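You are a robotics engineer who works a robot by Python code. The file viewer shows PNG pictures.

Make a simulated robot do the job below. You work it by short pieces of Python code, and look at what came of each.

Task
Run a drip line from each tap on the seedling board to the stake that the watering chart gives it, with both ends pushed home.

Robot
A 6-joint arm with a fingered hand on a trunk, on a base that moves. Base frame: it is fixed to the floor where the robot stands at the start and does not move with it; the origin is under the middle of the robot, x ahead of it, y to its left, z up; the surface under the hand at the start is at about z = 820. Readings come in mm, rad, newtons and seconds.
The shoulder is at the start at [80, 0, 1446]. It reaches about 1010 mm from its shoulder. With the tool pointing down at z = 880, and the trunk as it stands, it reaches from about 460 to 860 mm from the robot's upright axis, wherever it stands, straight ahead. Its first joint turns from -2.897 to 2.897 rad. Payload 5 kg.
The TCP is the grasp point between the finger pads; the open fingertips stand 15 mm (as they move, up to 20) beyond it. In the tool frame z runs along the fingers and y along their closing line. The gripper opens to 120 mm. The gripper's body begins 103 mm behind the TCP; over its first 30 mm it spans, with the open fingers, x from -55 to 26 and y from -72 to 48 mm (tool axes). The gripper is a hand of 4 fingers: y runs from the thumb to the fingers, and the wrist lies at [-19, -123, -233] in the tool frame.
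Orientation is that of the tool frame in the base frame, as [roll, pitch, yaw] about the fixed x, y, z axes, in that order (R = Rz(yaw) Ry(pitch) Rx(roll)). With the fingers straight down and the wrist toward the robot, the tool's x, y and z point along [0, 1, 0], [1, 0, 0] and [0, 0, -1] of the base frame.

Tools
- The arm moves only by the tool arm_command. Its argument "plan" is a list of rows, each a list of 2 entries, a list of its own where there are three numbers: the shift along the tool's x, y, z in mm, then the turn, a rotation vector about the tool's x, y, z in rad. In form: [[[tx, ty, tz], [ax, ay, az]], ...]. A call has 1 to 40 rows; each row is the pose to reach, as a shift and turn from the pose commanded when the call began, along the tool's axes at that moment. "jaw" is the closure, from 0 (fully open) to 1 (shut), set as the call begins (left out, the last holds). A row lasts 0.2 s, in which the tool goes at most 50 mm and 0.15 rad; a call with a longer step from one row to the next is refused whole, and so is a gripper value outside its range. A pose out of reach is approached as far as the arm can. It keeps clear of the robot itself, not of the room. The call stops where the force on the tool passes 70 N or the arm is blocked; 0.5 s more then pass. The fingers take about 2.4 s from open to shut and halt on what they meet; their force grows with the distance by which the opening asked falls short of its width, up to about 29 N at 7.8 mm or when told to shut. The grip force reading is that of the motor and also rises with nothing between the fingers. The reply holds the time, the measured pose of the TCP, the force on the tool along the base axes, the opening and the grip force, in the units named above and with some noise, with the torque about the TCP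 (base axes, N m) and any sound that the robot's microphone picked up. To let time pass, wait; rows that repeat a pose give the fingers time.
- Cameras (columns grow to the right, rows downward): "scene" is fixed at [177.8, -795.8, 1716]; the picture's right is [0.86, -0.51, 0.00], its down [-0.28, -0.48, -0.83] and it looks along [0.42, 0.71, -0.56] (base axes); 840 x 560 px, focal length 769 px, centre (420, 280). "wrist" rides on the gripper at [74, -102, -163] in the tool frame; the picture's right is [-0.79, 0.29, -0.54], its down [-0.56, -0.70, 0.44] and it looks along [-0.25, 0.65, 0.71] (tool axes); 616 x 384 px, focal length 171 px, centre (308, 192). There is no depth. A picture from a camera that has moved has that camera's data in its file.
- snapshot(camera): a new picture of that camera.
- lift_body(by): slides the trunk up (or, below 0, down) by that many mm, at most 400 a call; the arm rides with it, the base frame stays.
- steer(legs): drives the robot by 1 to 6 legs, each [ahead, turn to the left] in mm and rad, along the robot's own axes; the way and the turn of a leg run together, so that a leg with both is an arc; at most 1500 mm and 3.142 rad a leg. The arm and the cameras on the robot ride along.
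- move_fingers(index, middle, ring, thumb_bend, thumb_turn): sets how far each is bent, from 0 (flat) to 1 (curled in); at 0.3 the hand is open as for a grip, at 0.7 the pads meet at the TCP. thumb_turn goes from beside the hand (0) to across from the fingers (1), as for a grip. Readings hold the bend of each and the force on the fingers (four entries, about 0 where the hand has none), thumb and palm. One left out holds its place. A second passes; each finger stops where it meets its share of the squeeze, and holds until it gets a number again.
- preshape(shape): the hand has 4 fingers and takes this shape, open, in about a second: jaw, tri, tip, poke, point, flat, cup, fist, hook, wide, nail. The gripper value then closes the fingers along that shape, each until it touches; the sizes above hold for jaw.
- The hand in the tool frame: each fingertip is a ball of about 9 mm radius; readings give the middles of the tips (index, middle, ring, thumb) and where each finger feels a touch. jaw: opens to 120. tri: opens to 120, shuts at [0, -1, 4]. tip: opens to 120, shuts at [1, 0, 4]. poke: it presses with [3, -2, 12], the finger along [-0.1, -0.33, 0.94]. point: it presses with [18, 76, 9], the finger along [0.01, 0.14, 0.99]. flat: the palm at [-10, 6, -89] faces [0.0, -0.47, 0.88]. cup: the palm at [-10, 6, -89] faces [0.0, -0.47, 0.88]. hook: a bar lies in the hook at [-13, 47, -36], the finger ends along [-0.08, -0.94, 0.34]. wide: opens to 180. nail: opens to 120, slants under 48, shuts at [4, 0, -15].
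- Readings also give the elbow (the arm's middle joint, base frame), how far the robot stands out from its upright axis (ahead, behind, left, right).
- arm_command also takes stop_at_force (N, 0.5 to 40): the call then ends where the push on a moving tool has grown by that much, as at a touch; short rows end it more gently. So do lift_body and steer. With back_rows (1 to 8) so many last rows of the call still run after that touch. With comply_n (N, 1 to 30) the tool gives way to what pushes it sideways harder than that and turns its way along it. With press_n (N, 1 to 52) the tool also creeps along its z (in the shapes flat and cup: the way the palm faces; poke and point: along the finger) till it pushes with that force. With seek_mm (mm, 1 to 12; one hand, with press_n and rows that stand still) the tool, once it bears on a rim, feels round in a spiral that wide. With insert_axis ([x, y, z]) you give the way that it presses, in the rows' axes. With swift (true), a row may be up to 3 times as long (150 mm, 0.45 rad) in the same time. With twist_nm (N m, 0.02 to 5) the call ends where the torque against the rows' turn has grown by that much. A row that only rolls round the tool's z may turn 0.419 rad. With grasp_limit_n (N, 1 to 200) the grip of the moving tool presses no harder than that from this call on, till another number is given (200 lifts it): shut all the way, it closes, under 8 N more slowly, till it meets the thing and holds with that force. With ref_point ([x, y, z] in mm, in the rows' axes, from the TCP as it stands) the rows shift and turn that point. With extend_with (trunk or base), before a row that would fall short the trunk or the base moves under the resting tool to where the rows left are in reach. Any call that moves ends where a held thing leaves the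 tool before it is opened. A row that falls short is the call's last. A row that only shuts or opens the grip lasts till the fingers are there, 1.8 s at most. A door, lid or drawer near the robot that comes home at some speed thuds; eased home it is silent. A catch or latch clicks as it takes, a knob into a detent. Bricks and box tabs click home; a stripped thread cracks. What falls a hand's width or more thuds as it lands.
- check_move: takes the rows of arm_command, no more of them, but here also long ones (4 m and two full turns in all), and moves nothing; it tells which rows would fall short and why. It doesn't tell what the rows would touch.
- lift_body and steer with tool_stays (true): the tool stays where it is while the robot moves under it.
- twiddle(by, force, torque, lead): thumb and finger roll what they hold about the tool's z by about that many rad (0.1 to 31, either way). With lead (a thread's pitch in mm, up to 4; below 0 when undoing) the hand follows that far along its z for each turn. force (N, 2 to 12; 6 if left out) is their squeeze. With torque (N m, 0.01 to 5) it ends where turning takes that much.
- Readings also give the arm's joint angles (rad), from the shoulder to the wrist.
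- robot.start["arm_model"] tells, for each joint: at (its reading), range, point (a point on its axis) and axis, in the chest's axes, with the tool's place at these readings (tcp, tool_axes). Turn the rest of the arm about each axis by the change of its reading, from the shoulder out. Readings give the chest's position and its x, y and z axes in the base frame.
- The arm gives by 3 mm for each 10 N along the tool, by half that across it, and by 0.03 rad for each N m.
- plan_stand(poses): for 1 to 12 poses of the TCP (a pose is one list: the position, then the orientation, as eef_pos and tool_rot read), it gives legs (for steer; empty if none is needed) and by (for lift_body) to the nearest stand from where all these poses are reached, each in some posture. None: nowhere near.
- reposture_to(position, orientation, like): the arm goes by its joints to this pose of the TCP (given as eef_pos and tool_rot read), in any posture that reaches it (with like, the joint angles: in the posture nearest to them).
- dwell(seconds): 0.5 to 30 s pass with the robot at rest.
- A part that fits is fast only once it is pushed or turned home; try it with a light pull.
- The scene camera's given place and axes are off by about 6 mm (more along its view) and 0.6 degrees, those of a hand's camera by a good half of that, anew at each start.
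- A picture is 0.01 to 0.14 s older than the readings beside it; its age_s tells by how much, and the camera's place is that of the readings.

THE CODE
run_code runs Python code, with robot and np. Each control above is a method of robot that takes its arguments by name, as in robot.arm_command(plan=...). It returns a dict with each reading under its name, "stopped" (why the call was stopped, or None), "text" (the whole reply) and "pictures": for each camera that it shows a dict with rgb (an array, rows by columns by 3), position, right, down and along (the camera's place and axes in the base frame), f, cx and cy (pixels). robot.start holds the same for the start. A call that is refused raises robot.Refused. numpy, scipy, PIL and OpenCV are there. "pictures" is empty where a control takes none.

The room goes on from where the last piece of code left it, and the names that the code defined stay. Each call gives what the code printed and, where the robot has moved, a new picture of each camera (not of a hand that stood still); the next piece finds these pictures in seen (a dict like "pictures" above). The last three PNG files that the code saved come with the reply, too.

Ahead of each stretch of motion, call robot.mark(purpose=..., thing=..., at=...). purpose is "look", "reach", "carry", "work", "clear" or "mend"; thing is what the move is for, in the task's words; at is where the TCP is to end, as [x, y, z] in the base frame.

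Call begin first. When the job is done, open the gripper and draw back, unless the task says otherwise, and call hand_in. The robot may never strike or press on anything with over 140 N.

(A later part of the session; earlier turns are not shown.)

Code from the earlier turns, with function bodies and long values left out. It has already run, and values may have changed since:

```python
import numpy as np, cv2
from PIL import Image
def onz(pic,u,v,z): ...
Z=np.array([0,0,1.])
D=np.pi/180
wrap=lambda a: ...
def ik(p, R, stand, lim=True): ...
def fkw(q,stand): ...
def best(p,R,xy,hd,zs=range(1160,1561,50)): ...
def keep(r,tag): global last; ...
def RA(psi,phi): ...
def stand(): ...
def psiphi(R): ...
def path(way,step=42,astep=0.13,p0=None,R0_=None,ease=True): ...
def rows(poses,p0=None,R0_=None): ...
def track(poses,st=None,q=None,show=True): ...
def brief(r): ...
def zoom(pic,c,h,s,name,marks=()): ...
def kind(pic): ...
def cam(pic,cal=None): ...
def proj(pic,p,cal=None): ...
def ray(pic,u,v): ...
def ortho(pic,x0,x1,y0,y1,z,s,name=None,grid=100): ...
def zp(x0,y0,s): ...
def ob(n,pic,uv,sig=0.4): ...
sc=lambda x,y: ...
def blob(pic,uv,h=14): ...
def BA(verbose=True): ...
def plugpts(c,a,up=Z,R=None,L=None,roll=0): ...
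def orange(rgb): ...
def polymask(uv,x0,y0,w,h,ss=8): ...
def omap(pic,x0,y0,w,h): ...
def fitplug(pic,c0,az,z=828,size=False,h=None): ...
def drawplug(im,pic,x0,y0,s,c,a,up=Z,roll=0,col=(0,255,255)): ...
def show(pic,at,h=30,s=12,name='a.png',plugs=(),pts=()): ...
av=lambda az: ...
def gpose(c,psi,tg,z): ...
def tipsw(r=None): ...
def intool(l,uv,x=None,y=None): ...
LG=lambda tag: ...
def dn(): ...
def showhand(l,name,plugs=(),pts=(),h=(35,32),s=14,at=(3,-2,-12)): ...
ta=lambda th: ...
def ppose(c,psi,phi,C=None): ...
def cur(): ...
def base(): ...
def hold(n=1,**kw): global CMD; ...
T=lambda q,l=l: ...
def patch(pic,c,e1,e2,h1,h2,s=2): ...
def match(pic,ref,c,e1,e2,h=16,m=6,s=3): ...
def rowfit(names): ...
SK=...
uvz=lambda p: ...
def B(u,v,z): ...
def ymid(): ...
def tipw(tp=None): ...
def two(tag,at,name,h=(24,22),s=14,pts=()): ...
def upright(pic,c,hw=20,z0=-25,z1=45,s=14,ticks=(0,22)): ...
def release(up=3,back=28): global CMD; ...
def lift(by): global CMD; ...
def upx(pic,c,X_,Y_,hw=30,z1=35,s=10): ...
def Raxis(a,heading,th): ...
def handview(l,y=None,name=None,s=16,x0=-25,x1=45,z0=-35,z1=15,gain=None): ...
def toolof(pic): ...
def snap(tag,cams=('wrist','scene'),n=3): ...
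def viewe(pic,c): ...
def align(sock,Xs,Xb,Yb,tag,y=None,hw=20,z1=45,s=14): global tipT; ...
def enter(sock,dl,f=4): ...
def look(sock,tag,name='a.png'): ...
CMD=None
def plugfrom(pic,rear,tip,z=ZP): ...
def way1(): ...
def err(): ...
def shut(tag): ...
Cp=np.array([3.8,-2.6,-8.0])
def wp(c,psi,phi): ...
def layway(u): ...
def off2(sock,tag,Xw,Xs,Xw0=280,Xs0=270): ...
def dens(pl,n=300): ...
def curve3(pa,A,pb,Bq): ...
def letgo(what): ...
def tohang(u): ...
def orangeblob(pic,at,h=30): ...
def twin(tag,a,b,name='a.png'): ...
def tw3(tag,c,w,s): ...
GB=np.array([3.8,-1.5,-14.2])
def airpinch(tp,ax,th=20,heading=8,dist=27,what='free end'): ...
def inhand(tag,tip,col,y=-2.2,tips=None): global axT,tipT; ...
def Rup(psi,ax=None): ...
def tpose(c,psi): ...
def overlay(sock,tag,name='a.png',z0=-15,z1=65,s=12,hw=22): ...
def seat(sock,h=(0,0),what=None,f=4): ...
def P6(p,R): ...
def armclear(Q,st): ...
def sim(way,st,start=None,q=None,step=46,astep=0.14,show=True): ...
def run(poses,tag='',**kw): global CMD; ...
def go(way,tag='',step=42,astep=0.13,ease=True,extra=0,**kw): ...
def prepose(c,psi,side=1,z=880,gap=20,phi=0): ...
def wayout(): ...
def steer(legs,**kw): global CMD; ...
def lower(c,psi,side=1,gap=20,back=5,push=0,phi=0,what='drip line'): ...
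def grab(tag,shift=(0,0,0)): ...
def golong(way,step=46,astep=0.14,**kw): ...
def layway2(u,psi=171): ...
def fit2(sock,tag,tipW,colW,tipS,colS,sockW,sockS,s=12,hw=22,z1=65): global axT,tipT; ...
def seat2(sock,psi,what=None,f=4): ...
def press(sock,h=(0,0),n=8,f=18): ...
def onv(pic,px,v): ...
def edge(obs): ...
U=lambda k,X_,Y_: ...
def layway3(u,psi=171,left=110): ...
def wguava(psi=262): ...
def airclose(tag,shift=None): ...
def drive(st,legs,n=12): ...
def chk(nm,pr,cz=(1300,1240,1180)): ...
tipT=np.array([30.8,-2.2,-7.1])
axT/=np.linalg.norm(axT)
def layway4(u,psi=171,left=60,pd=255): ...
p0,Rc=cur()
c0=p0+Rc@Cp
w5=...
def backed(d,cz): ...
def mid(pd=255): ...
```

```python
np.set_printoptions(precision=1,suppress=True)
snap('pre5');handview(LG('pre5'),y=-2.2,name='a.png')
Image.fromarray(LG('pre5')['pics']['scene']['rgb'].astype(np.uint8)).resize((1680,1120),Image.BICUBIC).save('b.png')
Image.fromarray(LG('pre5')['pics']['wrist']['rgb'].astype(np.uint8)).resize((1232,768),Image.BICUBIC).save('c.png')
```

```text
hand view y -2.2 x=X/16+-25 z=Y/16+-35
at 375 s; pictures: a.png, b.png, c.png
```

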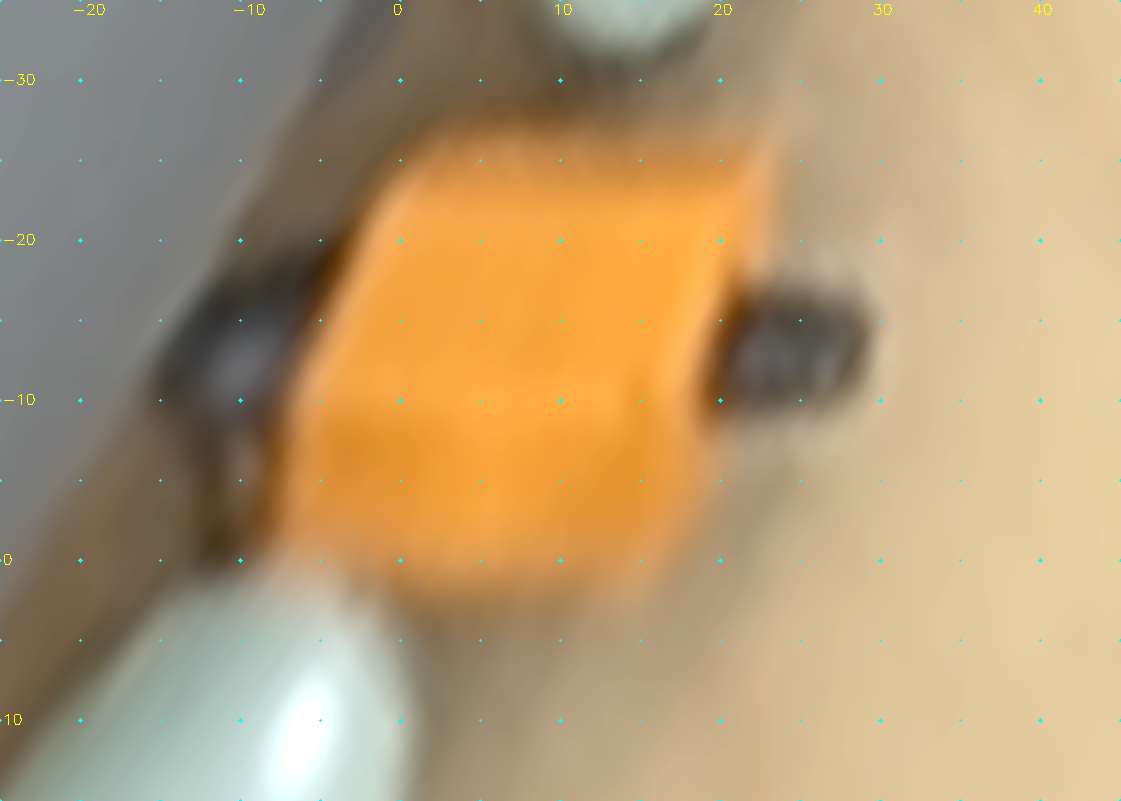

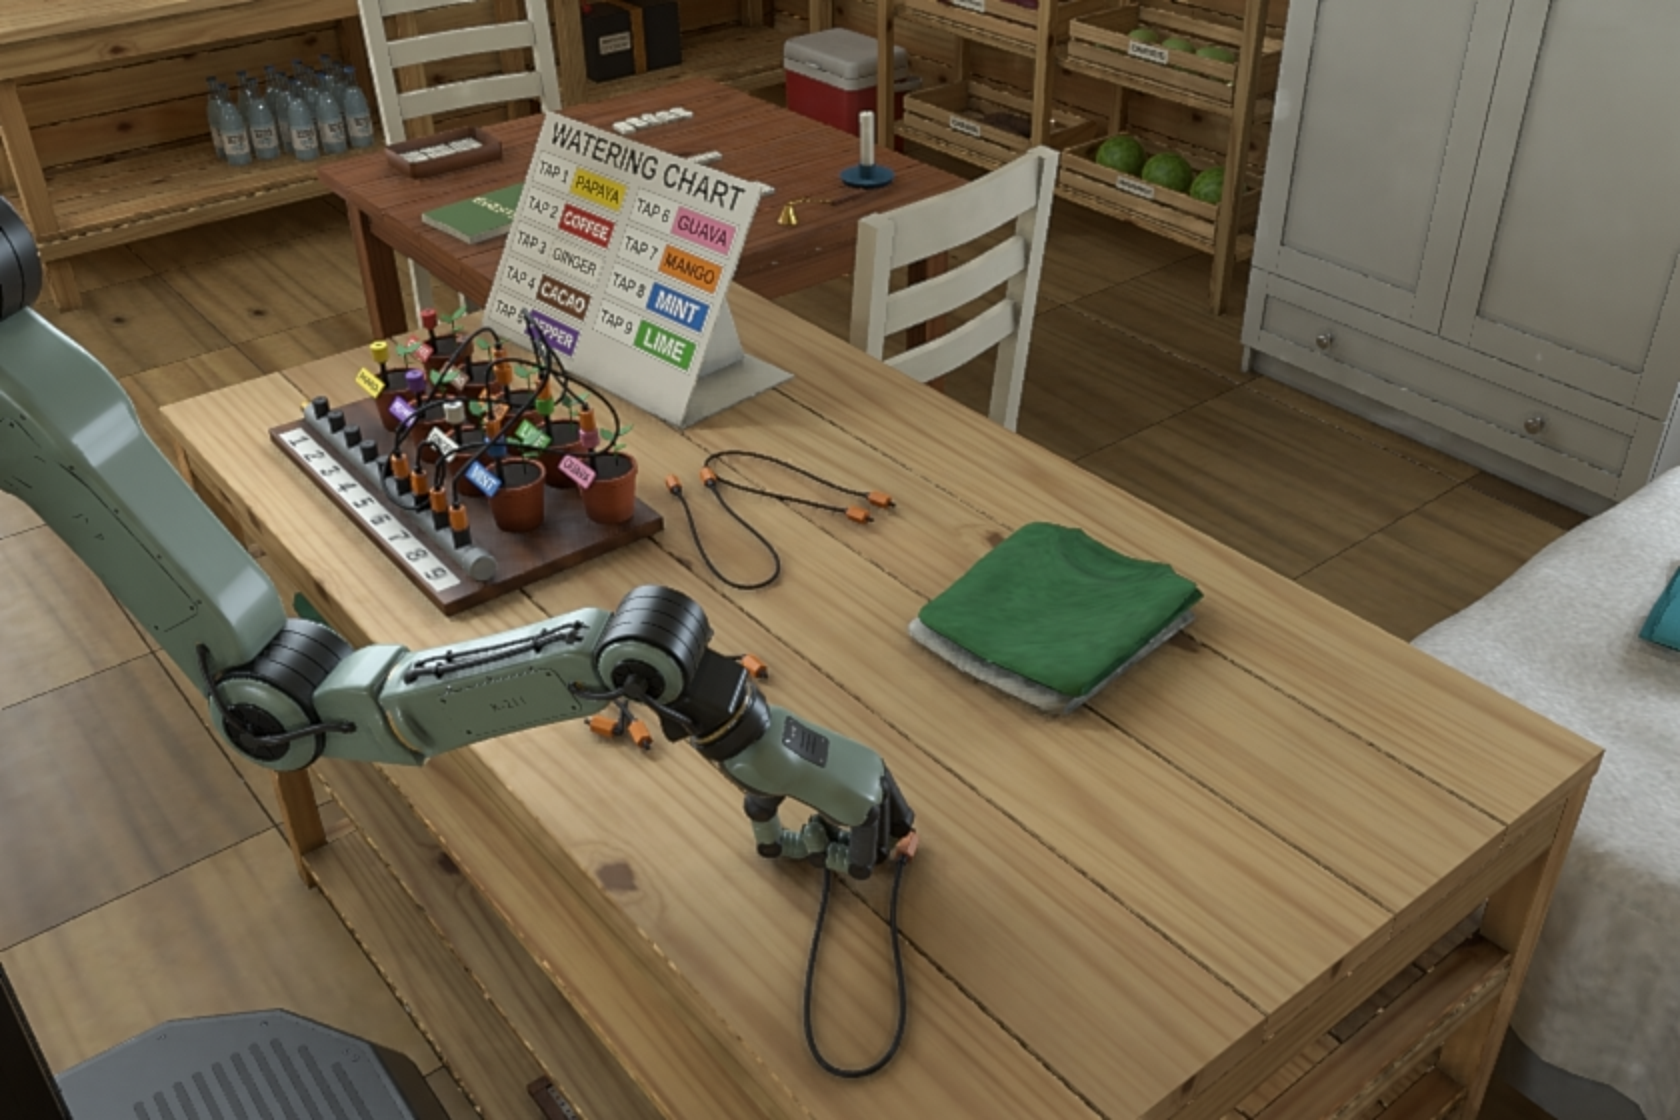

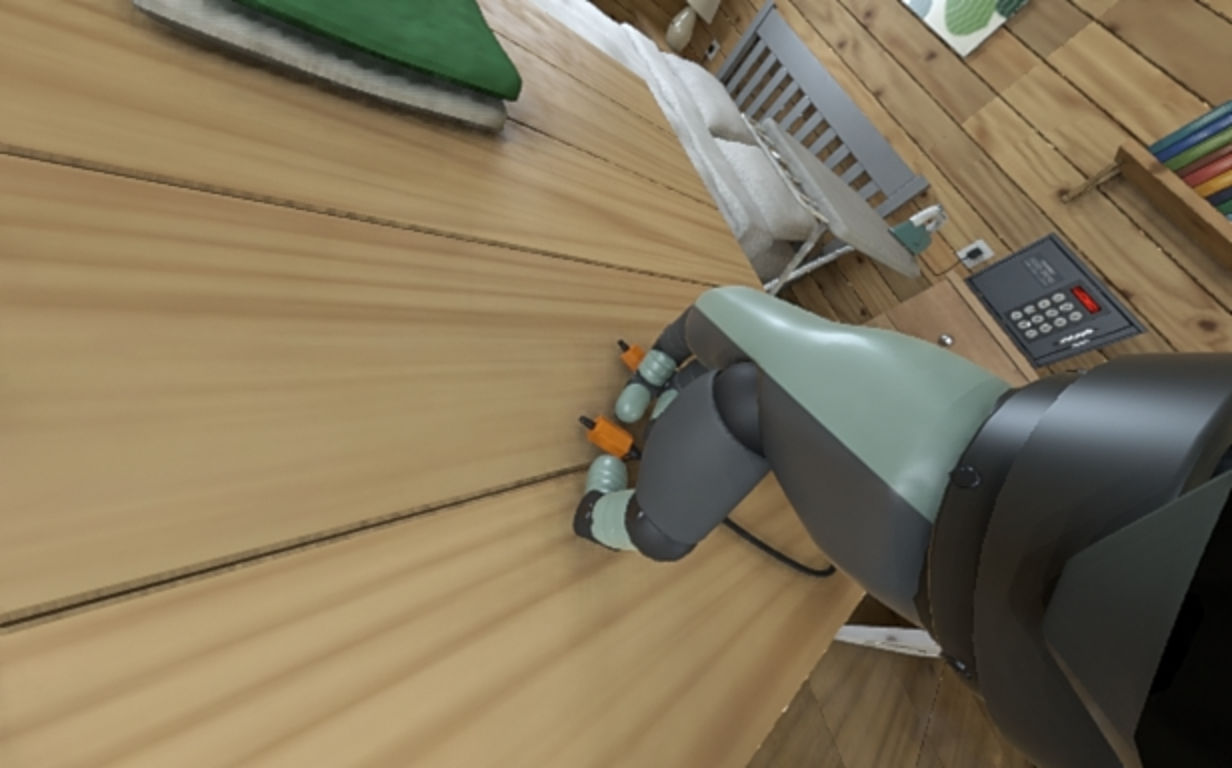

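```python
robot.mark(purpose='reach',thing='drip line for tap 5',at=[float(v) for v in cur()[0]])
grab('lf5',shift=-1.0*av(55))
```

```text
rows 2 margin 0.64 maxjump 0.01 elbow z 940 wrist z 1047 end q [0.91, 0.44, 0.0, 1.56, 0.11, -1.36, -0.16]
t 376.2 pos [613.7  -2.4 812.8] psi,phi 55.1 0.3 F [0.9, -1.0, 3.7] T [-0.01, -0.03, -0.02] w 11.9 gf 5.2 ff [5.4, 0.0, 0.0, 0.0, 2.5, 0.0] stopped None
  tips [5.1, 13.1, -15.2] [2.9, -17.0, -16.9] q [0.909, 0.445, 0.0, 1.557, 0.113, -1.363, -0.161] chest z 1290.9
  | touch: [[6.6, 10.5, -10.0], -, -, [3.1, -9.1, -16.9]]
  | joints allow a turn about the tool's z of: [2.094, -1.571]
t 376.9 pos [613.6  -2.  812.6] psi,phi 55.1 0.3 F [0.0, 0.6, 1.5] T [-0.02, -0.01, -0.02] w 10.0 gf 29.5 ff [26.8, 0.0, 0.1, 0.1, 24.2, 0.0] stopped None
  tips [5.3, 11.9, -16.4] [2.2, -13.9, -19.1] q [0.909, 0.443, 0.0, 1.557, 0.113, -1.363, -0.161] chest z 1290.9
  | mean force: [0.03, -0.55, 2.39]
  | touch: [[5.0, 7.4, -14.6], -, -, [3.5, -6.2, -18.2]]
  | joints allow a turn about the tool's z of: [2.094, -1.571]
rows 4 margin 0.56 maxjump 0.03 elbow z 941 wrist z 1052 end q [0.91, 0.47, 0.0, 1.61, 0.11, -1.45, -0.15]
t 378.1 pos [614.6  -1.7 847.7] psi,phi 55.0 0.2 F [-0.3, -0.2, -0.3] T [0.03, -0.01, 0.03] w 8.7 gf 28.8 ff [24.2, 0.0, 0.0, 0.0, 24.4, 0.0] stopped None
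  tips [5.3, 12.2, -14.5] [1.4, -13.9, -17.7] q [0.909, 0.475, 0.0, 1.614, 0.11, -1.45, -0.152] chest z 1290.9
  | touch: [[3.5, 6.2, -15.5], -, -, [3.2, -7.0, -18.0]]
  | joints allow a turn about the tool's z of: [2.269, -1.745]
  err [1.  0.3 0.1] [ 0.2 -0.1  0.1]
hand view y -2.2 x=X/16+-25 z=Y/16+-35
at 378 s; pictures: scene, wrist, a.png
```

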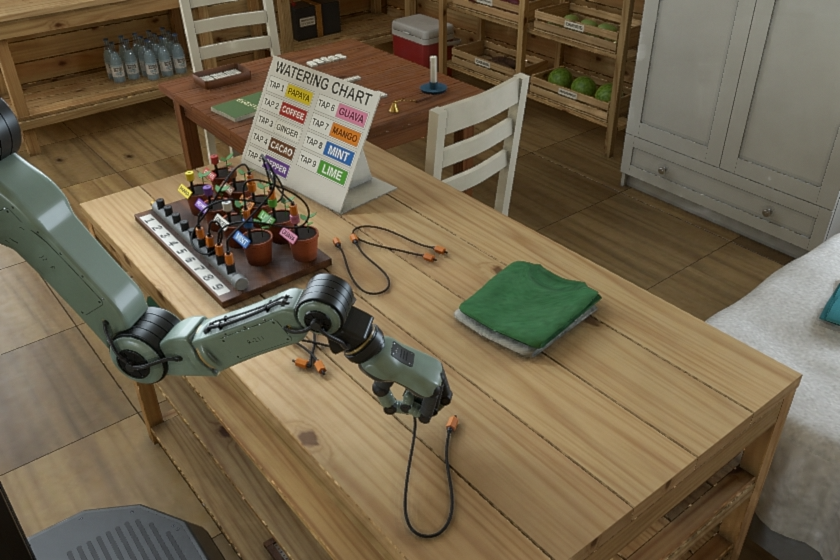

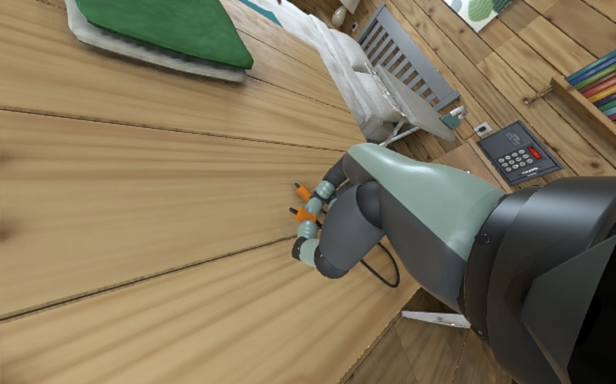

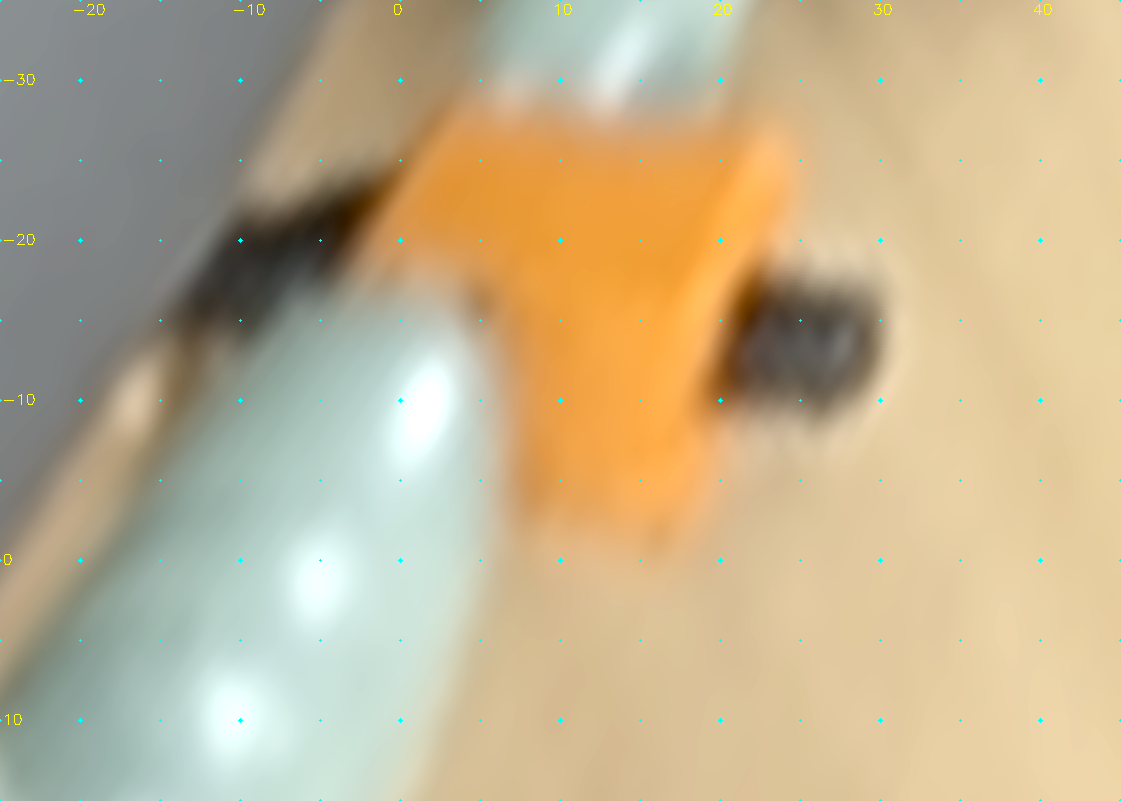

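```python
inhand('lf5',(30.3,-13.7),(-8,-16))
c0=cur()[0]+cur()[1]@Cp
for d in (130,160,190,220):
  for cz in (1291,1260,1230):
    st=backed(d,cz);sh=-d*av(st[2]/D)
    p0,Rc=cur();p0=p0+sh+[0,0,0];c1=c0+sh
    q=min([np.array(last['joint angles'])+wrap(s-np.array(last['joint angles'])) for s in ik(p0,Rc,st,lim=False)],key=lambda s:np.abs(s-np.array(last['joint angles'])).sum())
    out=[]
    for u in (-180,-270,-360):
        way=[wp(c1+[60,-10,150],75,-22),wp([580,40,1130],125,-58)]+mid()+layway4(u)
        t=sim(way,st,(p0,Rc),q,show=False)
        out.append(None if not t else (round(t['margin'],2),round(t['jump'],2),round(armclear(t['Q'],st)[0]),len(t['Q'])))
    print(d,cz,out)
```

```text
tip [ 31.4  -4.9 -17.6] collar [-10.2   0.7 -11.9] axis [0.982, -0.13, -0.135] pitch -7.8 side -7.5 tip-pinch 28.2
130 1291 [(np.float64(0.15), np.float64(1.51), 89, 50), (np.float64(0.15), np.float64(1.26), 89, 52), (np.float64(0.15), np.float64(1.12), 89, 54)]
130 1260 [(np.float64(0.18), np.float64(0.91), 89, 50), (np.float64(0.18), np.float64(0.8), 89, 52), (np.float64(0.18), np.float64(0.75), 89, 54)]
130 1230 [(np.float64(0.19), np.float64(0.66), 89, 50), (np.float64(0.2), np.float64(0.59), 89, 52), (np.float64(0.2), np.float64(0.56), 89, 54)]
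160 1291 [(np.float64(0.14), np.float64(1.53), 89, 50), (np.float64(0.14), np.float64(1.09), 89, 52), (np.float64(0.14), np.float64(0.99), 89, 54)]
160 1260 [(np.float64(0.16), np.float64(1.02), 89, 50), (np.float64(0.17), np.float64(0.74), 89, 52), (np.float64(0.17), np.float64(0.73), 89, 54)]
160 1230 [(np.float64(0.19), np.float64(0.72), 89, 50), (np.float64(0.19), np.float64(0.57), 89, 52), (np.float64(0.19), np.float64(0.57), 89, 54)]
190 1291 [(np.float64(-0.26), np.float64(1.21), 89, 50), (np.float64(0.13), np.float64(1.29), 89, 52), (np.float64(0.13), np.float64(1.3), 89, 54)]
190 1260 [(np.float64(0.15), np.float64(1.12), 89, 50), (np.float64(0.15), np.float64(0.85), 89, 52), (np.float64(0.15), np.float64(0.85), 89, 54)]
190 1230 [(np.float64(0.17), np.float64(0.74), 89, 50), (np.float64(0.17), np.float64(0.62), 89, 52), (np.float64(0.17), np.float64(0.62), 89, 54)]
220 1291 [(np.float64(-0.23), np.float64(0.9), 89, 50), (np.float64(0.12), np.float64(1.57), 89, 52), (np.float64(0.12), np.float64(1.59), 89, 54)]
220 1260 [(np.float64(0.14), np.float64(1.16), 89, 50), (np.float64(0.14), np.float64(0.93), 89, 52), (np.float64(0.14), np.float64(0.94), 89, 54)]
220 1230 [(np.float64(0.16), np.float64(0.74), 89, 50), (np.float64(0.16), np.float64(0.65), 89, 52), (np.float64(0.16), np.float64(0.66), 89, 54)]
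at 378 s; pictures: none, as the robot has not moved
```

```python
def trial(d,cz,way,show=False):
    st=backed(d,cz);sh=-d*av(st[2]/D)
    p0,Rc=cur();p0=p0+sh;ql=np.array(last['joint angles'])
    q=min([ql+wrap(s-ql) for s in ik(p0,Rc,st,lim=False)],key=lambda s:np.abs(s-ql).sum())
    t=sim(way,st,(p0,Rc),q,show=False)
    if t and show:
        with np.printoptions(precision=2): print(t['Q'])
    return None if not t else (round(float(t['margin']),2),round(float(t['jump']),2),round(armclear(t['Q'],st)[0]),len(t['Q']))
c1=c0-160*av(7)
way=[wp(c1+[60,-10,150],75,-22),wp([580,40,1130],125,-58)]+mid()+layway4(-180)
print(trial(160,1230,way,True))
tT,aT=tipT.copy(),axT.copy()
tipT=np.array([30.8,-3.5,-15.]);axT=np.array([1,-0.06,0.0]);axT/=np.linalg.norm(axT)
way=[wp(c1+[60,-10,150],75,-22),wp([580,40,1130],125,-58)]+mid()+layway4(-180)
print(trial(160,1230,way))
for cz in (1291,1200,1170): print(cz,trial(160,cz,way))
```

```text
[[ 0.89  0.59  0.    1.68  0.08 -1.63 -0.19]
 [ 0.85  0.68  0.    1.67  0.02 -1.69 -0.29]
 [ 0.81  0.76  0.    1.65 -0.03 -1.72 -0.4 ]
 [ 0.78  0.82  0.    1.64 -0.05 -1.73 -0.52]
 [ 0.76  0.84  0.    1.65 -0.04 -1.72 -0.63]
 [ 0.75  0.86  0.    1.67 -0.01 -1.69 -0.74]
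 [ 0.74  0.86  0.    1.7   0.03 -1.67 -0.85]
 [ 0.73  0.85  0.    1.73  0.08 -1.64 -0.96]
 [ 0.73  0.85  0.    1.76  0.13 -1.62 -1.07]
 [ 0.73  0.84  0.    1.8   0.2  -1.6  -1.18]
 [ 0.73  0.83  0.    1.83  0.27 -1.59 -1.28]
 [ 0.74  0.82  0.    1.87  0.36 -1.58 -1.39]
 [ 0.76  0.81  0.    1.91  0.46 -1.57 -1.48]
 [ 0.79  0.81  0.    1.92  0.6  -1.55 -1.57]
 [ 0.82  0.81  0.    1.92  0.75 -1.53 -1.65]
 [ 0.85  0.82  0.    1.9   0.9  -1.52 -1.73]
 [ 0.87  0.83  0.    1.87  1.05 -1.51 -1.82]
 [ 0.89  0.85  0.    1.82  1.2  -1.52 -1.9 ]
 [ 0.89  0.88  0.    1.76  1.33 -1.55 -1.97]
 [ 0.88  0.92  0.    1.69  1.44 -1.59 -2.04]
 [ 0.86  0.95  0.    1.63  1.54 -1.65 -2.08]
 [ 0.83  0.96  0.    1.61  1.65 -1.7  -2.1 ]
 [ 0.8   0.97  0.    1.6   1.74 -1.75 -2.1 ]
 [ 0.76  0.97  0.    1.61  1.84 -1.79 -2.08]
 [ 0.71  0.95  0.    1.64  1.91 -1.81 -2.06]
 [ 0.65  0.94  0.    1.69  1.97 -1.82 -2.02]
 [ 0.59  0.92  0.    1.75  2.01 -1.82 -1.98]
 [ 0.53  0.9   0.    1.82  2.04 -1.82 -1.93]
 [ 0.47  0.88  0.    1.89  2.06 -1.81 -1.88]
 [ 0.4   0.86  0.    1.96  2.06 -1.78 -1.83]
 [ 0.32  0.83  0.    2.03  2.04 -1.73 -1.8 ]
 [ 0.23  0.78  0.    2.1   2.   -1.66 -1.79]
 [ 0.13  0.72  0.    2.16  1.94 -1.59 -1.8 ]
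 [ 0.03  0.65  0.    2.2   1.87 -1.51 -1.83]
 [-0.08  0.58  0.    2.24  1.79 -1.45 -1.86]
 [-0.13  0.47  0.    2.28  1.75 -1.44 -1.94]
 [-0.15  0.36  0.    2.28  1.75 -1.45 -2.05]
 [-0.16  0.25  0.    2.25  1.75 -1.47 -2.19]
 [-0.16  0.16  0.    2.21  1.74 -1.47 -2.33]
 [-0.16  0.07  0.    2.19  1.68 -1.41 -2.45]
 [-0.18  0.02  0.    2.2   1.59 -1.29 -2.49]
 [-0.21 -0.02  0.    2.22  1.5  -1.15 -2.51]
 [-0.25 -0.06  0.    2.23  1.4  -1.   -2.53]
 [-0.31 -0.1   0.    2.24  1.29 -0.83 -2.52]
 [-0.37 -0.13  0.    2.24  1.14 -0.67 -2.47]
 [-0.43 -0.15  0.    2.24  0.94 -0.5  -2.34]
 [-0.49 -0.14  0.    2.21  0.59 -0.36 -2.08]
 [-0.55 -0.12  0.    2.15  0.02 -0.27 -1.56]
 [-0.58 -0.07  0.    2.02 -0.7  -0.25 -0.9 ]
 [-0.59 -0.04  0.    1.95 -1.   -0.28 -0.61]]
(0.19, 0.72, 89, 50)
(0.19, 0.36, 112, 51)
1291 (0.14, 0.55, 112, 51)
1200 (0.2, 0.31, 93, 51)
1170 (0.15, 0.27, 74, 51)
at 378 s; pictures: none, as the robot has not moved
```

```python
for side in (-0.13,-0.06,0.0):
  for pit in (-0.13,0.0):
    axT=np.array([1,side,pit]);axT/=np.linalg.norm(axT)
    for cz in (1230,1200):
        out=[]
        for psi in (171,178):
            way=[wp(c1+[60,-10,150],75,-22),wp([580,40,1130],125,-58)]+mid()+layway4(-180,psi=psi)
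            out.append(trial(160,cz,way))
        print(side,pit,cz,out)
print(np.round(RA(171,-90),2))
```

```text
-0.13 -0.13 1230 [(0.19, 0.7, 91, 50), (0.19, 0.47, 85, 50)]
-0.13 -0.13 1200 [(0.2, 0.53, 91, 50), (0.2, 0.4, 85, 50)]
-0.13 0.0 1230 [(0.19, 0.42, 106, 50), (0.19, 0.33, 100, 50)]
-0.13 0.0 1200 [(0.21, 0.35, 93, 50), (0.21, 0.29, 93, 50)]
-0.06 -0.13 1230 [(0.19, 0.57, 96, 50), (0.19, 0.41, 90, 50)]
-0.06 -0.13 1200 [(0.2, 0.45, 92, 50), (0.2, 0.35, 90, 50)]
-0.06 0.0 1230 [(0.19, 0.36, 112, 51), (0.19, 0.3, 106, 50)]
-0.06 0.0 1200 [(0.2, 0.31, 93, 51), (0.21, 0.27, 93, 50)]
0.0 -0.13 1230 [(0.19, 0.49, 100, 50), (0.19, 0.37, 94, 50)]
0.0 -0.13 1200 [(0.2, 0.39, 93, 50), (0.2, 0.32, 92, 50)]
0.0 0.0 1230 [(0.19, 0.32, 113, 51), (0.19, 0.28, 111, 50)]
0.0 0.0 1200 [(0.18, 0.28, 93, 51), (0.2, 0.25, 93, 50)]
[[-0.   0.2  1. ]
 [ 0.   1.  -0.2]
 [-1.   0.  -0. ]]
at 378 s; pictures: none, as the robot has not moved
```

```python
tipT=np.array([30.8,-3.8,-15.5]);axT=np.array([1,-0.09,-0.05]);axT/=np.linalg.norm(axT)
robot.mark(purpose='carry',thing='drip line for tap 5',at=[float(v) for v in tpose(SK['5']+14*Z,174)[0]] if '5' in SK else None)
print(SK.keys())
```

```text
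dict_keys(['tap1', 'tap2', 'tap3', 'tap4', 'tap5', 'tap6', 'tap7', 'tap8', 'tap9', 'papaya', 'pepper', 'ginger', 'mint', 'coffee', 'cacao', 'mango', 'lime', 'guava'])
at 378 s; pictures: none, as the robot has not moved
```

```python
robot.mark(purpose='carry',thing='drip line for tap 5',at=[float(v) for v in tpose(SK['tap5']+14*Z,174)[0]])
steer([[-160,0]])
def liftstay(by):
    global CMD
    r=robot.lift_body(by=by,tool_stays=True);keep(r,'');brief(r);CMD=None;return r
liftstay(1210-stand()[3])
c1=cur()[0]+cur()[1]@Cp
lw=layway4(-180,psi=174)
way=[wp(c1+[60,-10,150],75,-22),wp([580,40,1130],125,-58)]+mid()+lw
t=sim(way,stand())
t=sim(way[:-5],stand());print(uvz(c1))
```

```text
t 379.7 pos [455.7 -21.5 847.3] psi,phi 55.0 0.2 F [0.8, 0.2, -0.5] T [-0.01, 0.04, 0.01] w 8.4 gf 29.3 ff [24.4, 0.0, 0.1, 0.0, 24.6, 0.0] stopped None
  tips [6.1, 12.0, -15.5] [1.4, -13.9, -17.7] q [0.909, 0.475, 0.0, 1.614, 0.112, -1.45, -0.152] chest z 1290.7
  | touch: [[5.6, 6.0, -15.1], -, -, [3.2, -7.1, -18.0]]
[-117.0, 401.3, 0.122] [-113.7, 399.8, 1290.7] [573.0, 296.0, 338.0, 559.0]
t 381.6 pos [456.2 -21.9 847.7] psi,phi 55.0 0.2 F [0.5, -0.1, -0.3] T [0.01, -0.02, 0.02] w 8.5 gf 28.9 ff [24.3, 0.0, 0.0, 0.0, 24.5, 0.0] stopped None
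  tips [6.1, 12.0, -15.5] [1.4, -13.9, -17.7] q [0.908, 0.567, 0.0, 1.71, 0.11, -1.639, -0.131] chest z 1212.2
  | touch: [[5.0, 5.6, -15.0], -, -, [2.3, -7.8, -18.3]]
rows 50 margin 0.20 maxjump 0.38 elbow z 803 wrist z 923 end q [-0.55, -0.02, 0.0, 2.06, -0.35, -0.4, -1.22]
   clearance 101 [  54. -253.  927.]
rows 36 margin 0.20 maxjump 0.15 elbow z 903 wrist z 1105 end q [-0.09, 0.68, 0.0, 2.24, 1.76, -1.52, -1.75]
   clearance 101 [  57. -254.  926.]
[ 555.5 -118.1  855.7]
at 382 s; pictures: scene, wrist
```

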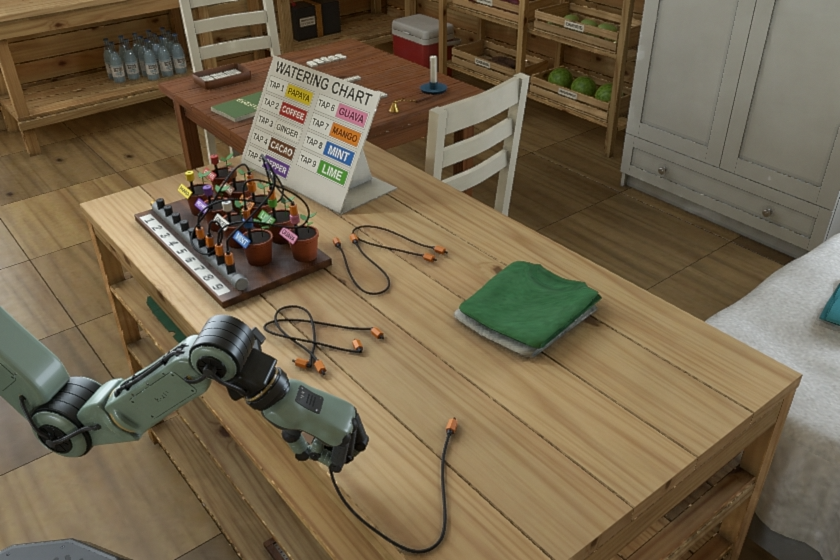

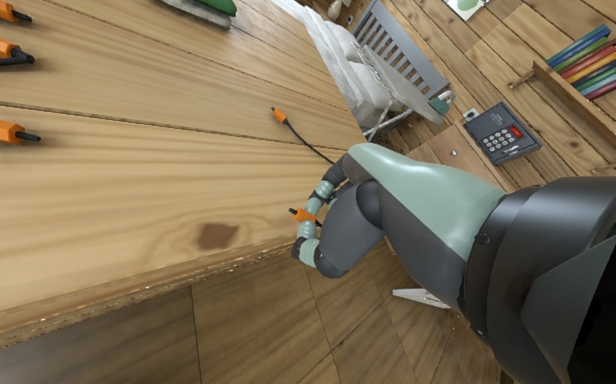

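```python
go(way[:-5],step=46,astep=0.14,jaw=1,grasp_limit_n=200)
snap('c5a')
Image.fromarray(LG('c5a')['pics']['scene']['rgb'].astype(np.uint8)[0:420,0:420]).resize((1260,1260),Image.BICUBIC).save('b.png')
```

```text
rows 36 margin 0.20 maxjump 0.15 elbow z 903 wrist z 1105 end q [-0.09, 0.68, 0.0, 2.24, 1.76, -1.52, -1.75]
t 389.4 pos [ 291.6  752.2 1244.9] psi,phi 255.3 -92.9 F [-0.2, -0.1, -0.3] T [-0.01, 0.01, -0.01] w 7.9 gf 29.3 ff [24.9, 0.0, 0.0, 0.0, 24.1, 0.0] stopped None
  tips [4.8, 11.5, -16.1] [3.7, -14.7, -16.9] q [-0.093, 0.674, 0.0, 2.248, 1.758, -1.517, -1.751] chest z 1212.3
  | touch: [[4.6, 5.1, -16.0], -, -, [4.7, -7.9, -17.1]]
  | joints allow a turn about the tool's z of: [1.745, -0.873]
  err [-4.   0.7  0.2] [-0.3 -0.1 -0.2]
at 391 s; pictures: scene, wrist, b.png
```

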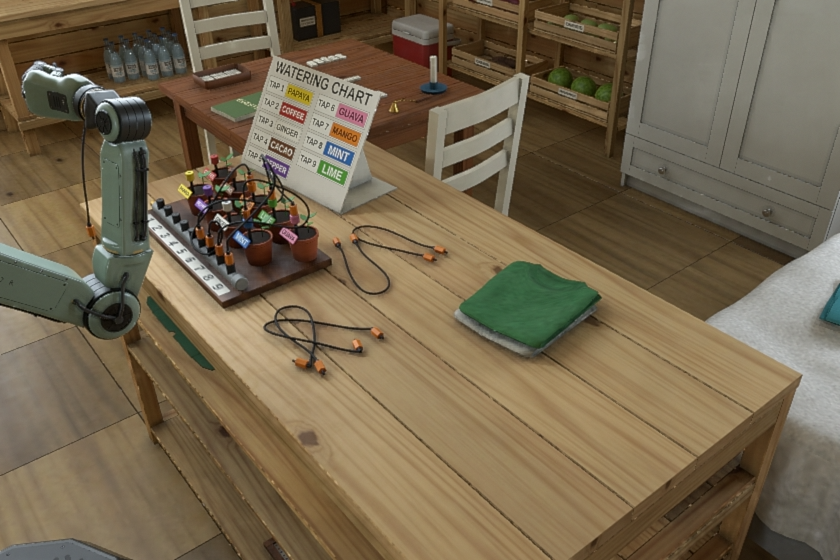

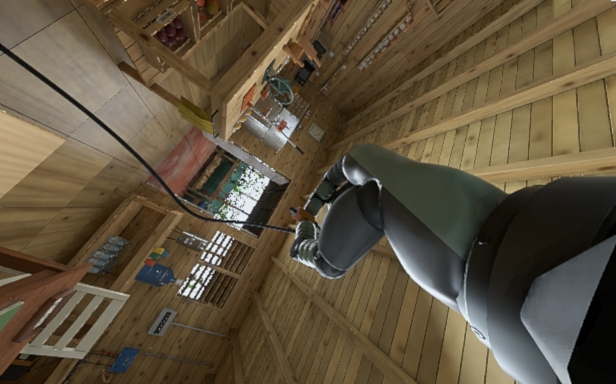

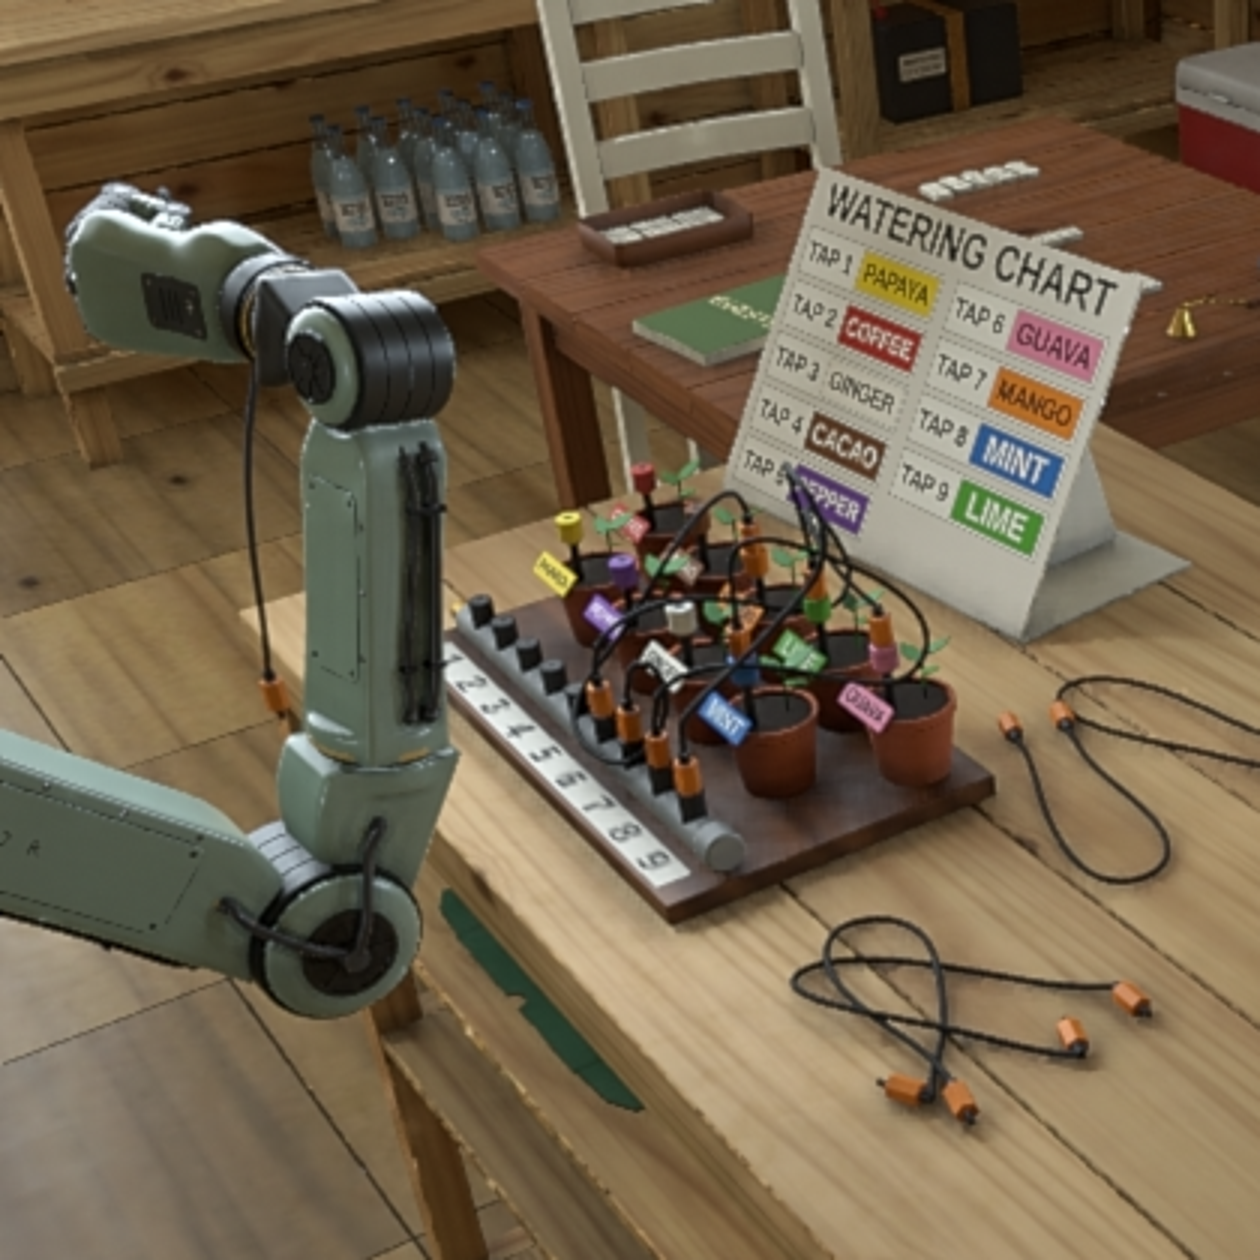

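```python
l=LG('c5a')
Image.fromarray(l['pics']['wrist']['rgb'].astype(np.uint8)[120:300,160:400]).resize((1440,1080),Image.BICUBIC).save('a.png')
Image.fromarray(l['pics']['scene']['rgb'].astype(np.uint8)[50:260,0:180]).resize((1080,1260),Image.BICUBIC).save('b.png')
```

```text
at 391 s; pictures: a.png, b.png
```

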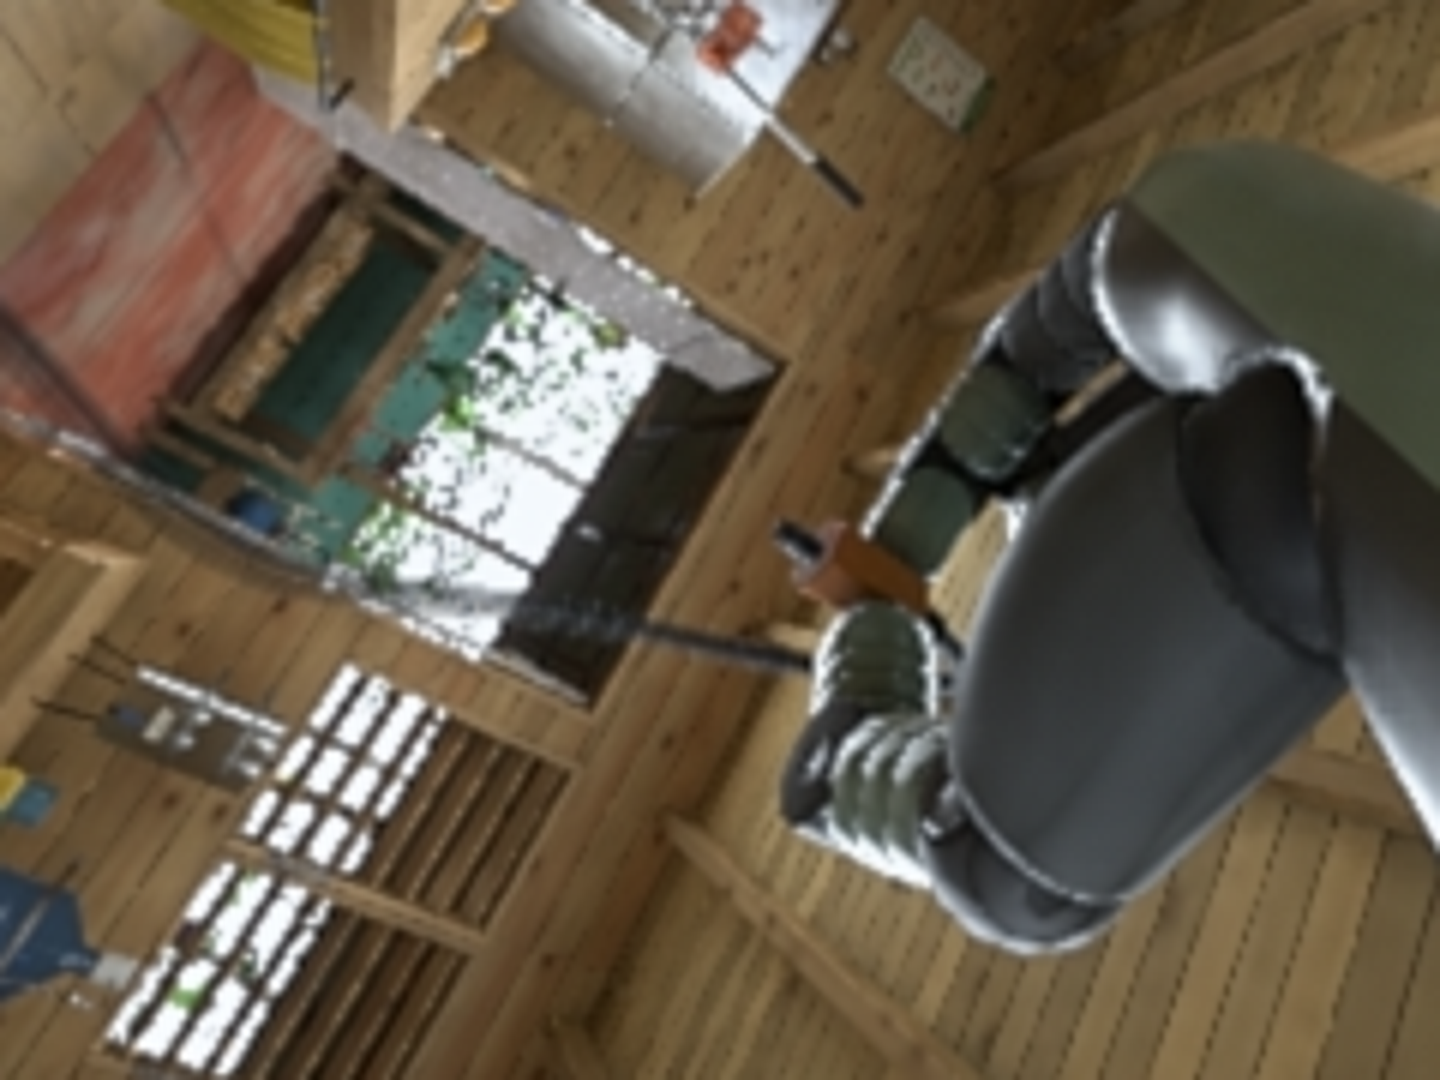

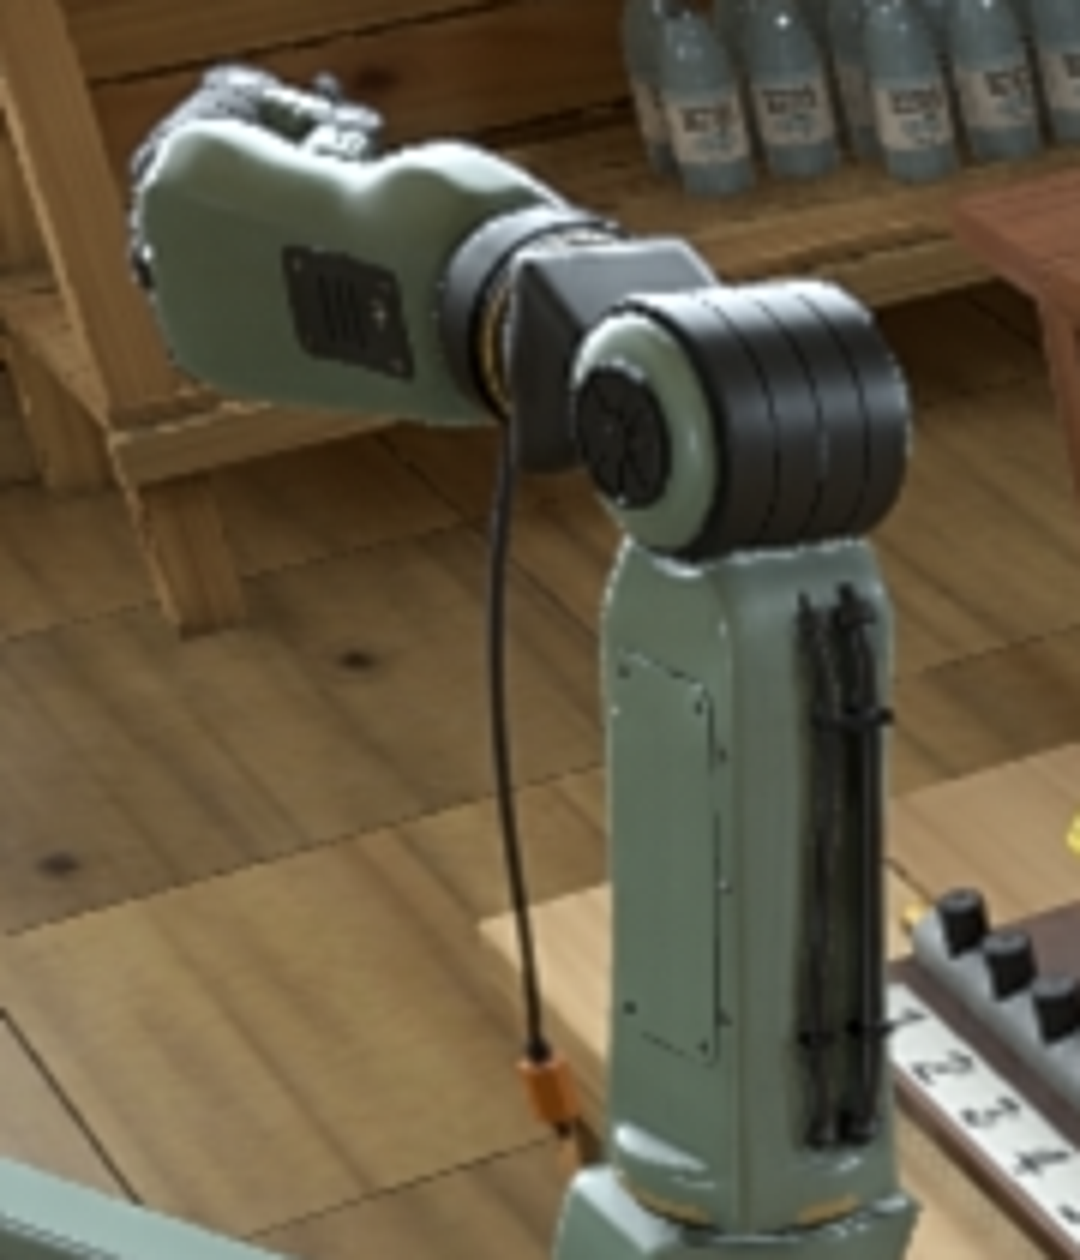

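```python
S=l['pics']['scene'];Wp=l['pics']['wrist']
for z in (840,870,900,930): print(z,uvz(onz(S,91.5,232,z)))
print(uvz(cur()[0]))
curve3(Wp,[(250,222),(200,218),(150,170),(75,103),(0,45)],S,[(86,110),(85,125),(82.5,150),(83,175),(86,200),(89,225)])
```

```text
840 [-387.2 -160.4  840. ]
870 [-330.1 -172.3  870. ]
900 [-273.  -184.2  900. ]
930 [-215.9 -196.1  930. ]
[-229.1 -173.7 1245.4]
[]
[[-310.0, -123.0, 1142.0]]
[[-314.0, -148.0, 1064.0]]
[[-286.0, -172.0, 991.0]]
[[-273.0, -182.0, 941.0]]
at 391 s; pictures: none, as the robot has not moved
```

```python
go(way[-5:],step=36,astep=0.11)
snap('t5a');overlay('tap5','t5a')
Image.fromarray(LG('t5a')['pics']['scene']['rgb'].astype(np.uint8)[100:400,30:350]).resize((1280,1200),Image.BICUBIC).save('b.png')
```

```text
rows 19 margin 0.24 maxjump 0.31 elbow z 803 wrist z 923 end q [-0.55, -0.02, 0.0, 2.06, -0.35, -0.39, -1.22]
t 397.4 pos [482.4 727.1 926.4] psi,phi 174.2 -93.3 F [0.3, 0.0, -0.1] T [-0.01, -0.01, 0.05] w 7.8 gf 29.0 ff [25.2, 0.0, 0.0, 0.0, 23.8, 0.0] stopped None
  tips [4.8, 11.5, -16.1] [3.7, -14.7, -16.9] q [-0.552, -0.024, 0.0, 2.059, -0.361, -0.386, -1.211] chest z 1212.3
  | touch: [[3.9, 5.2, -14.1], -, -, [4.0, -9.2, -17.3]]
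  | joints allow a turn about the tool's z of: [0.175, -2.618]
  err [-2.6  0.2 -0.1] [-0.2 -0.4 -0. ]
at 398 s; pictures: scene, wrist, a.png, b.png
```

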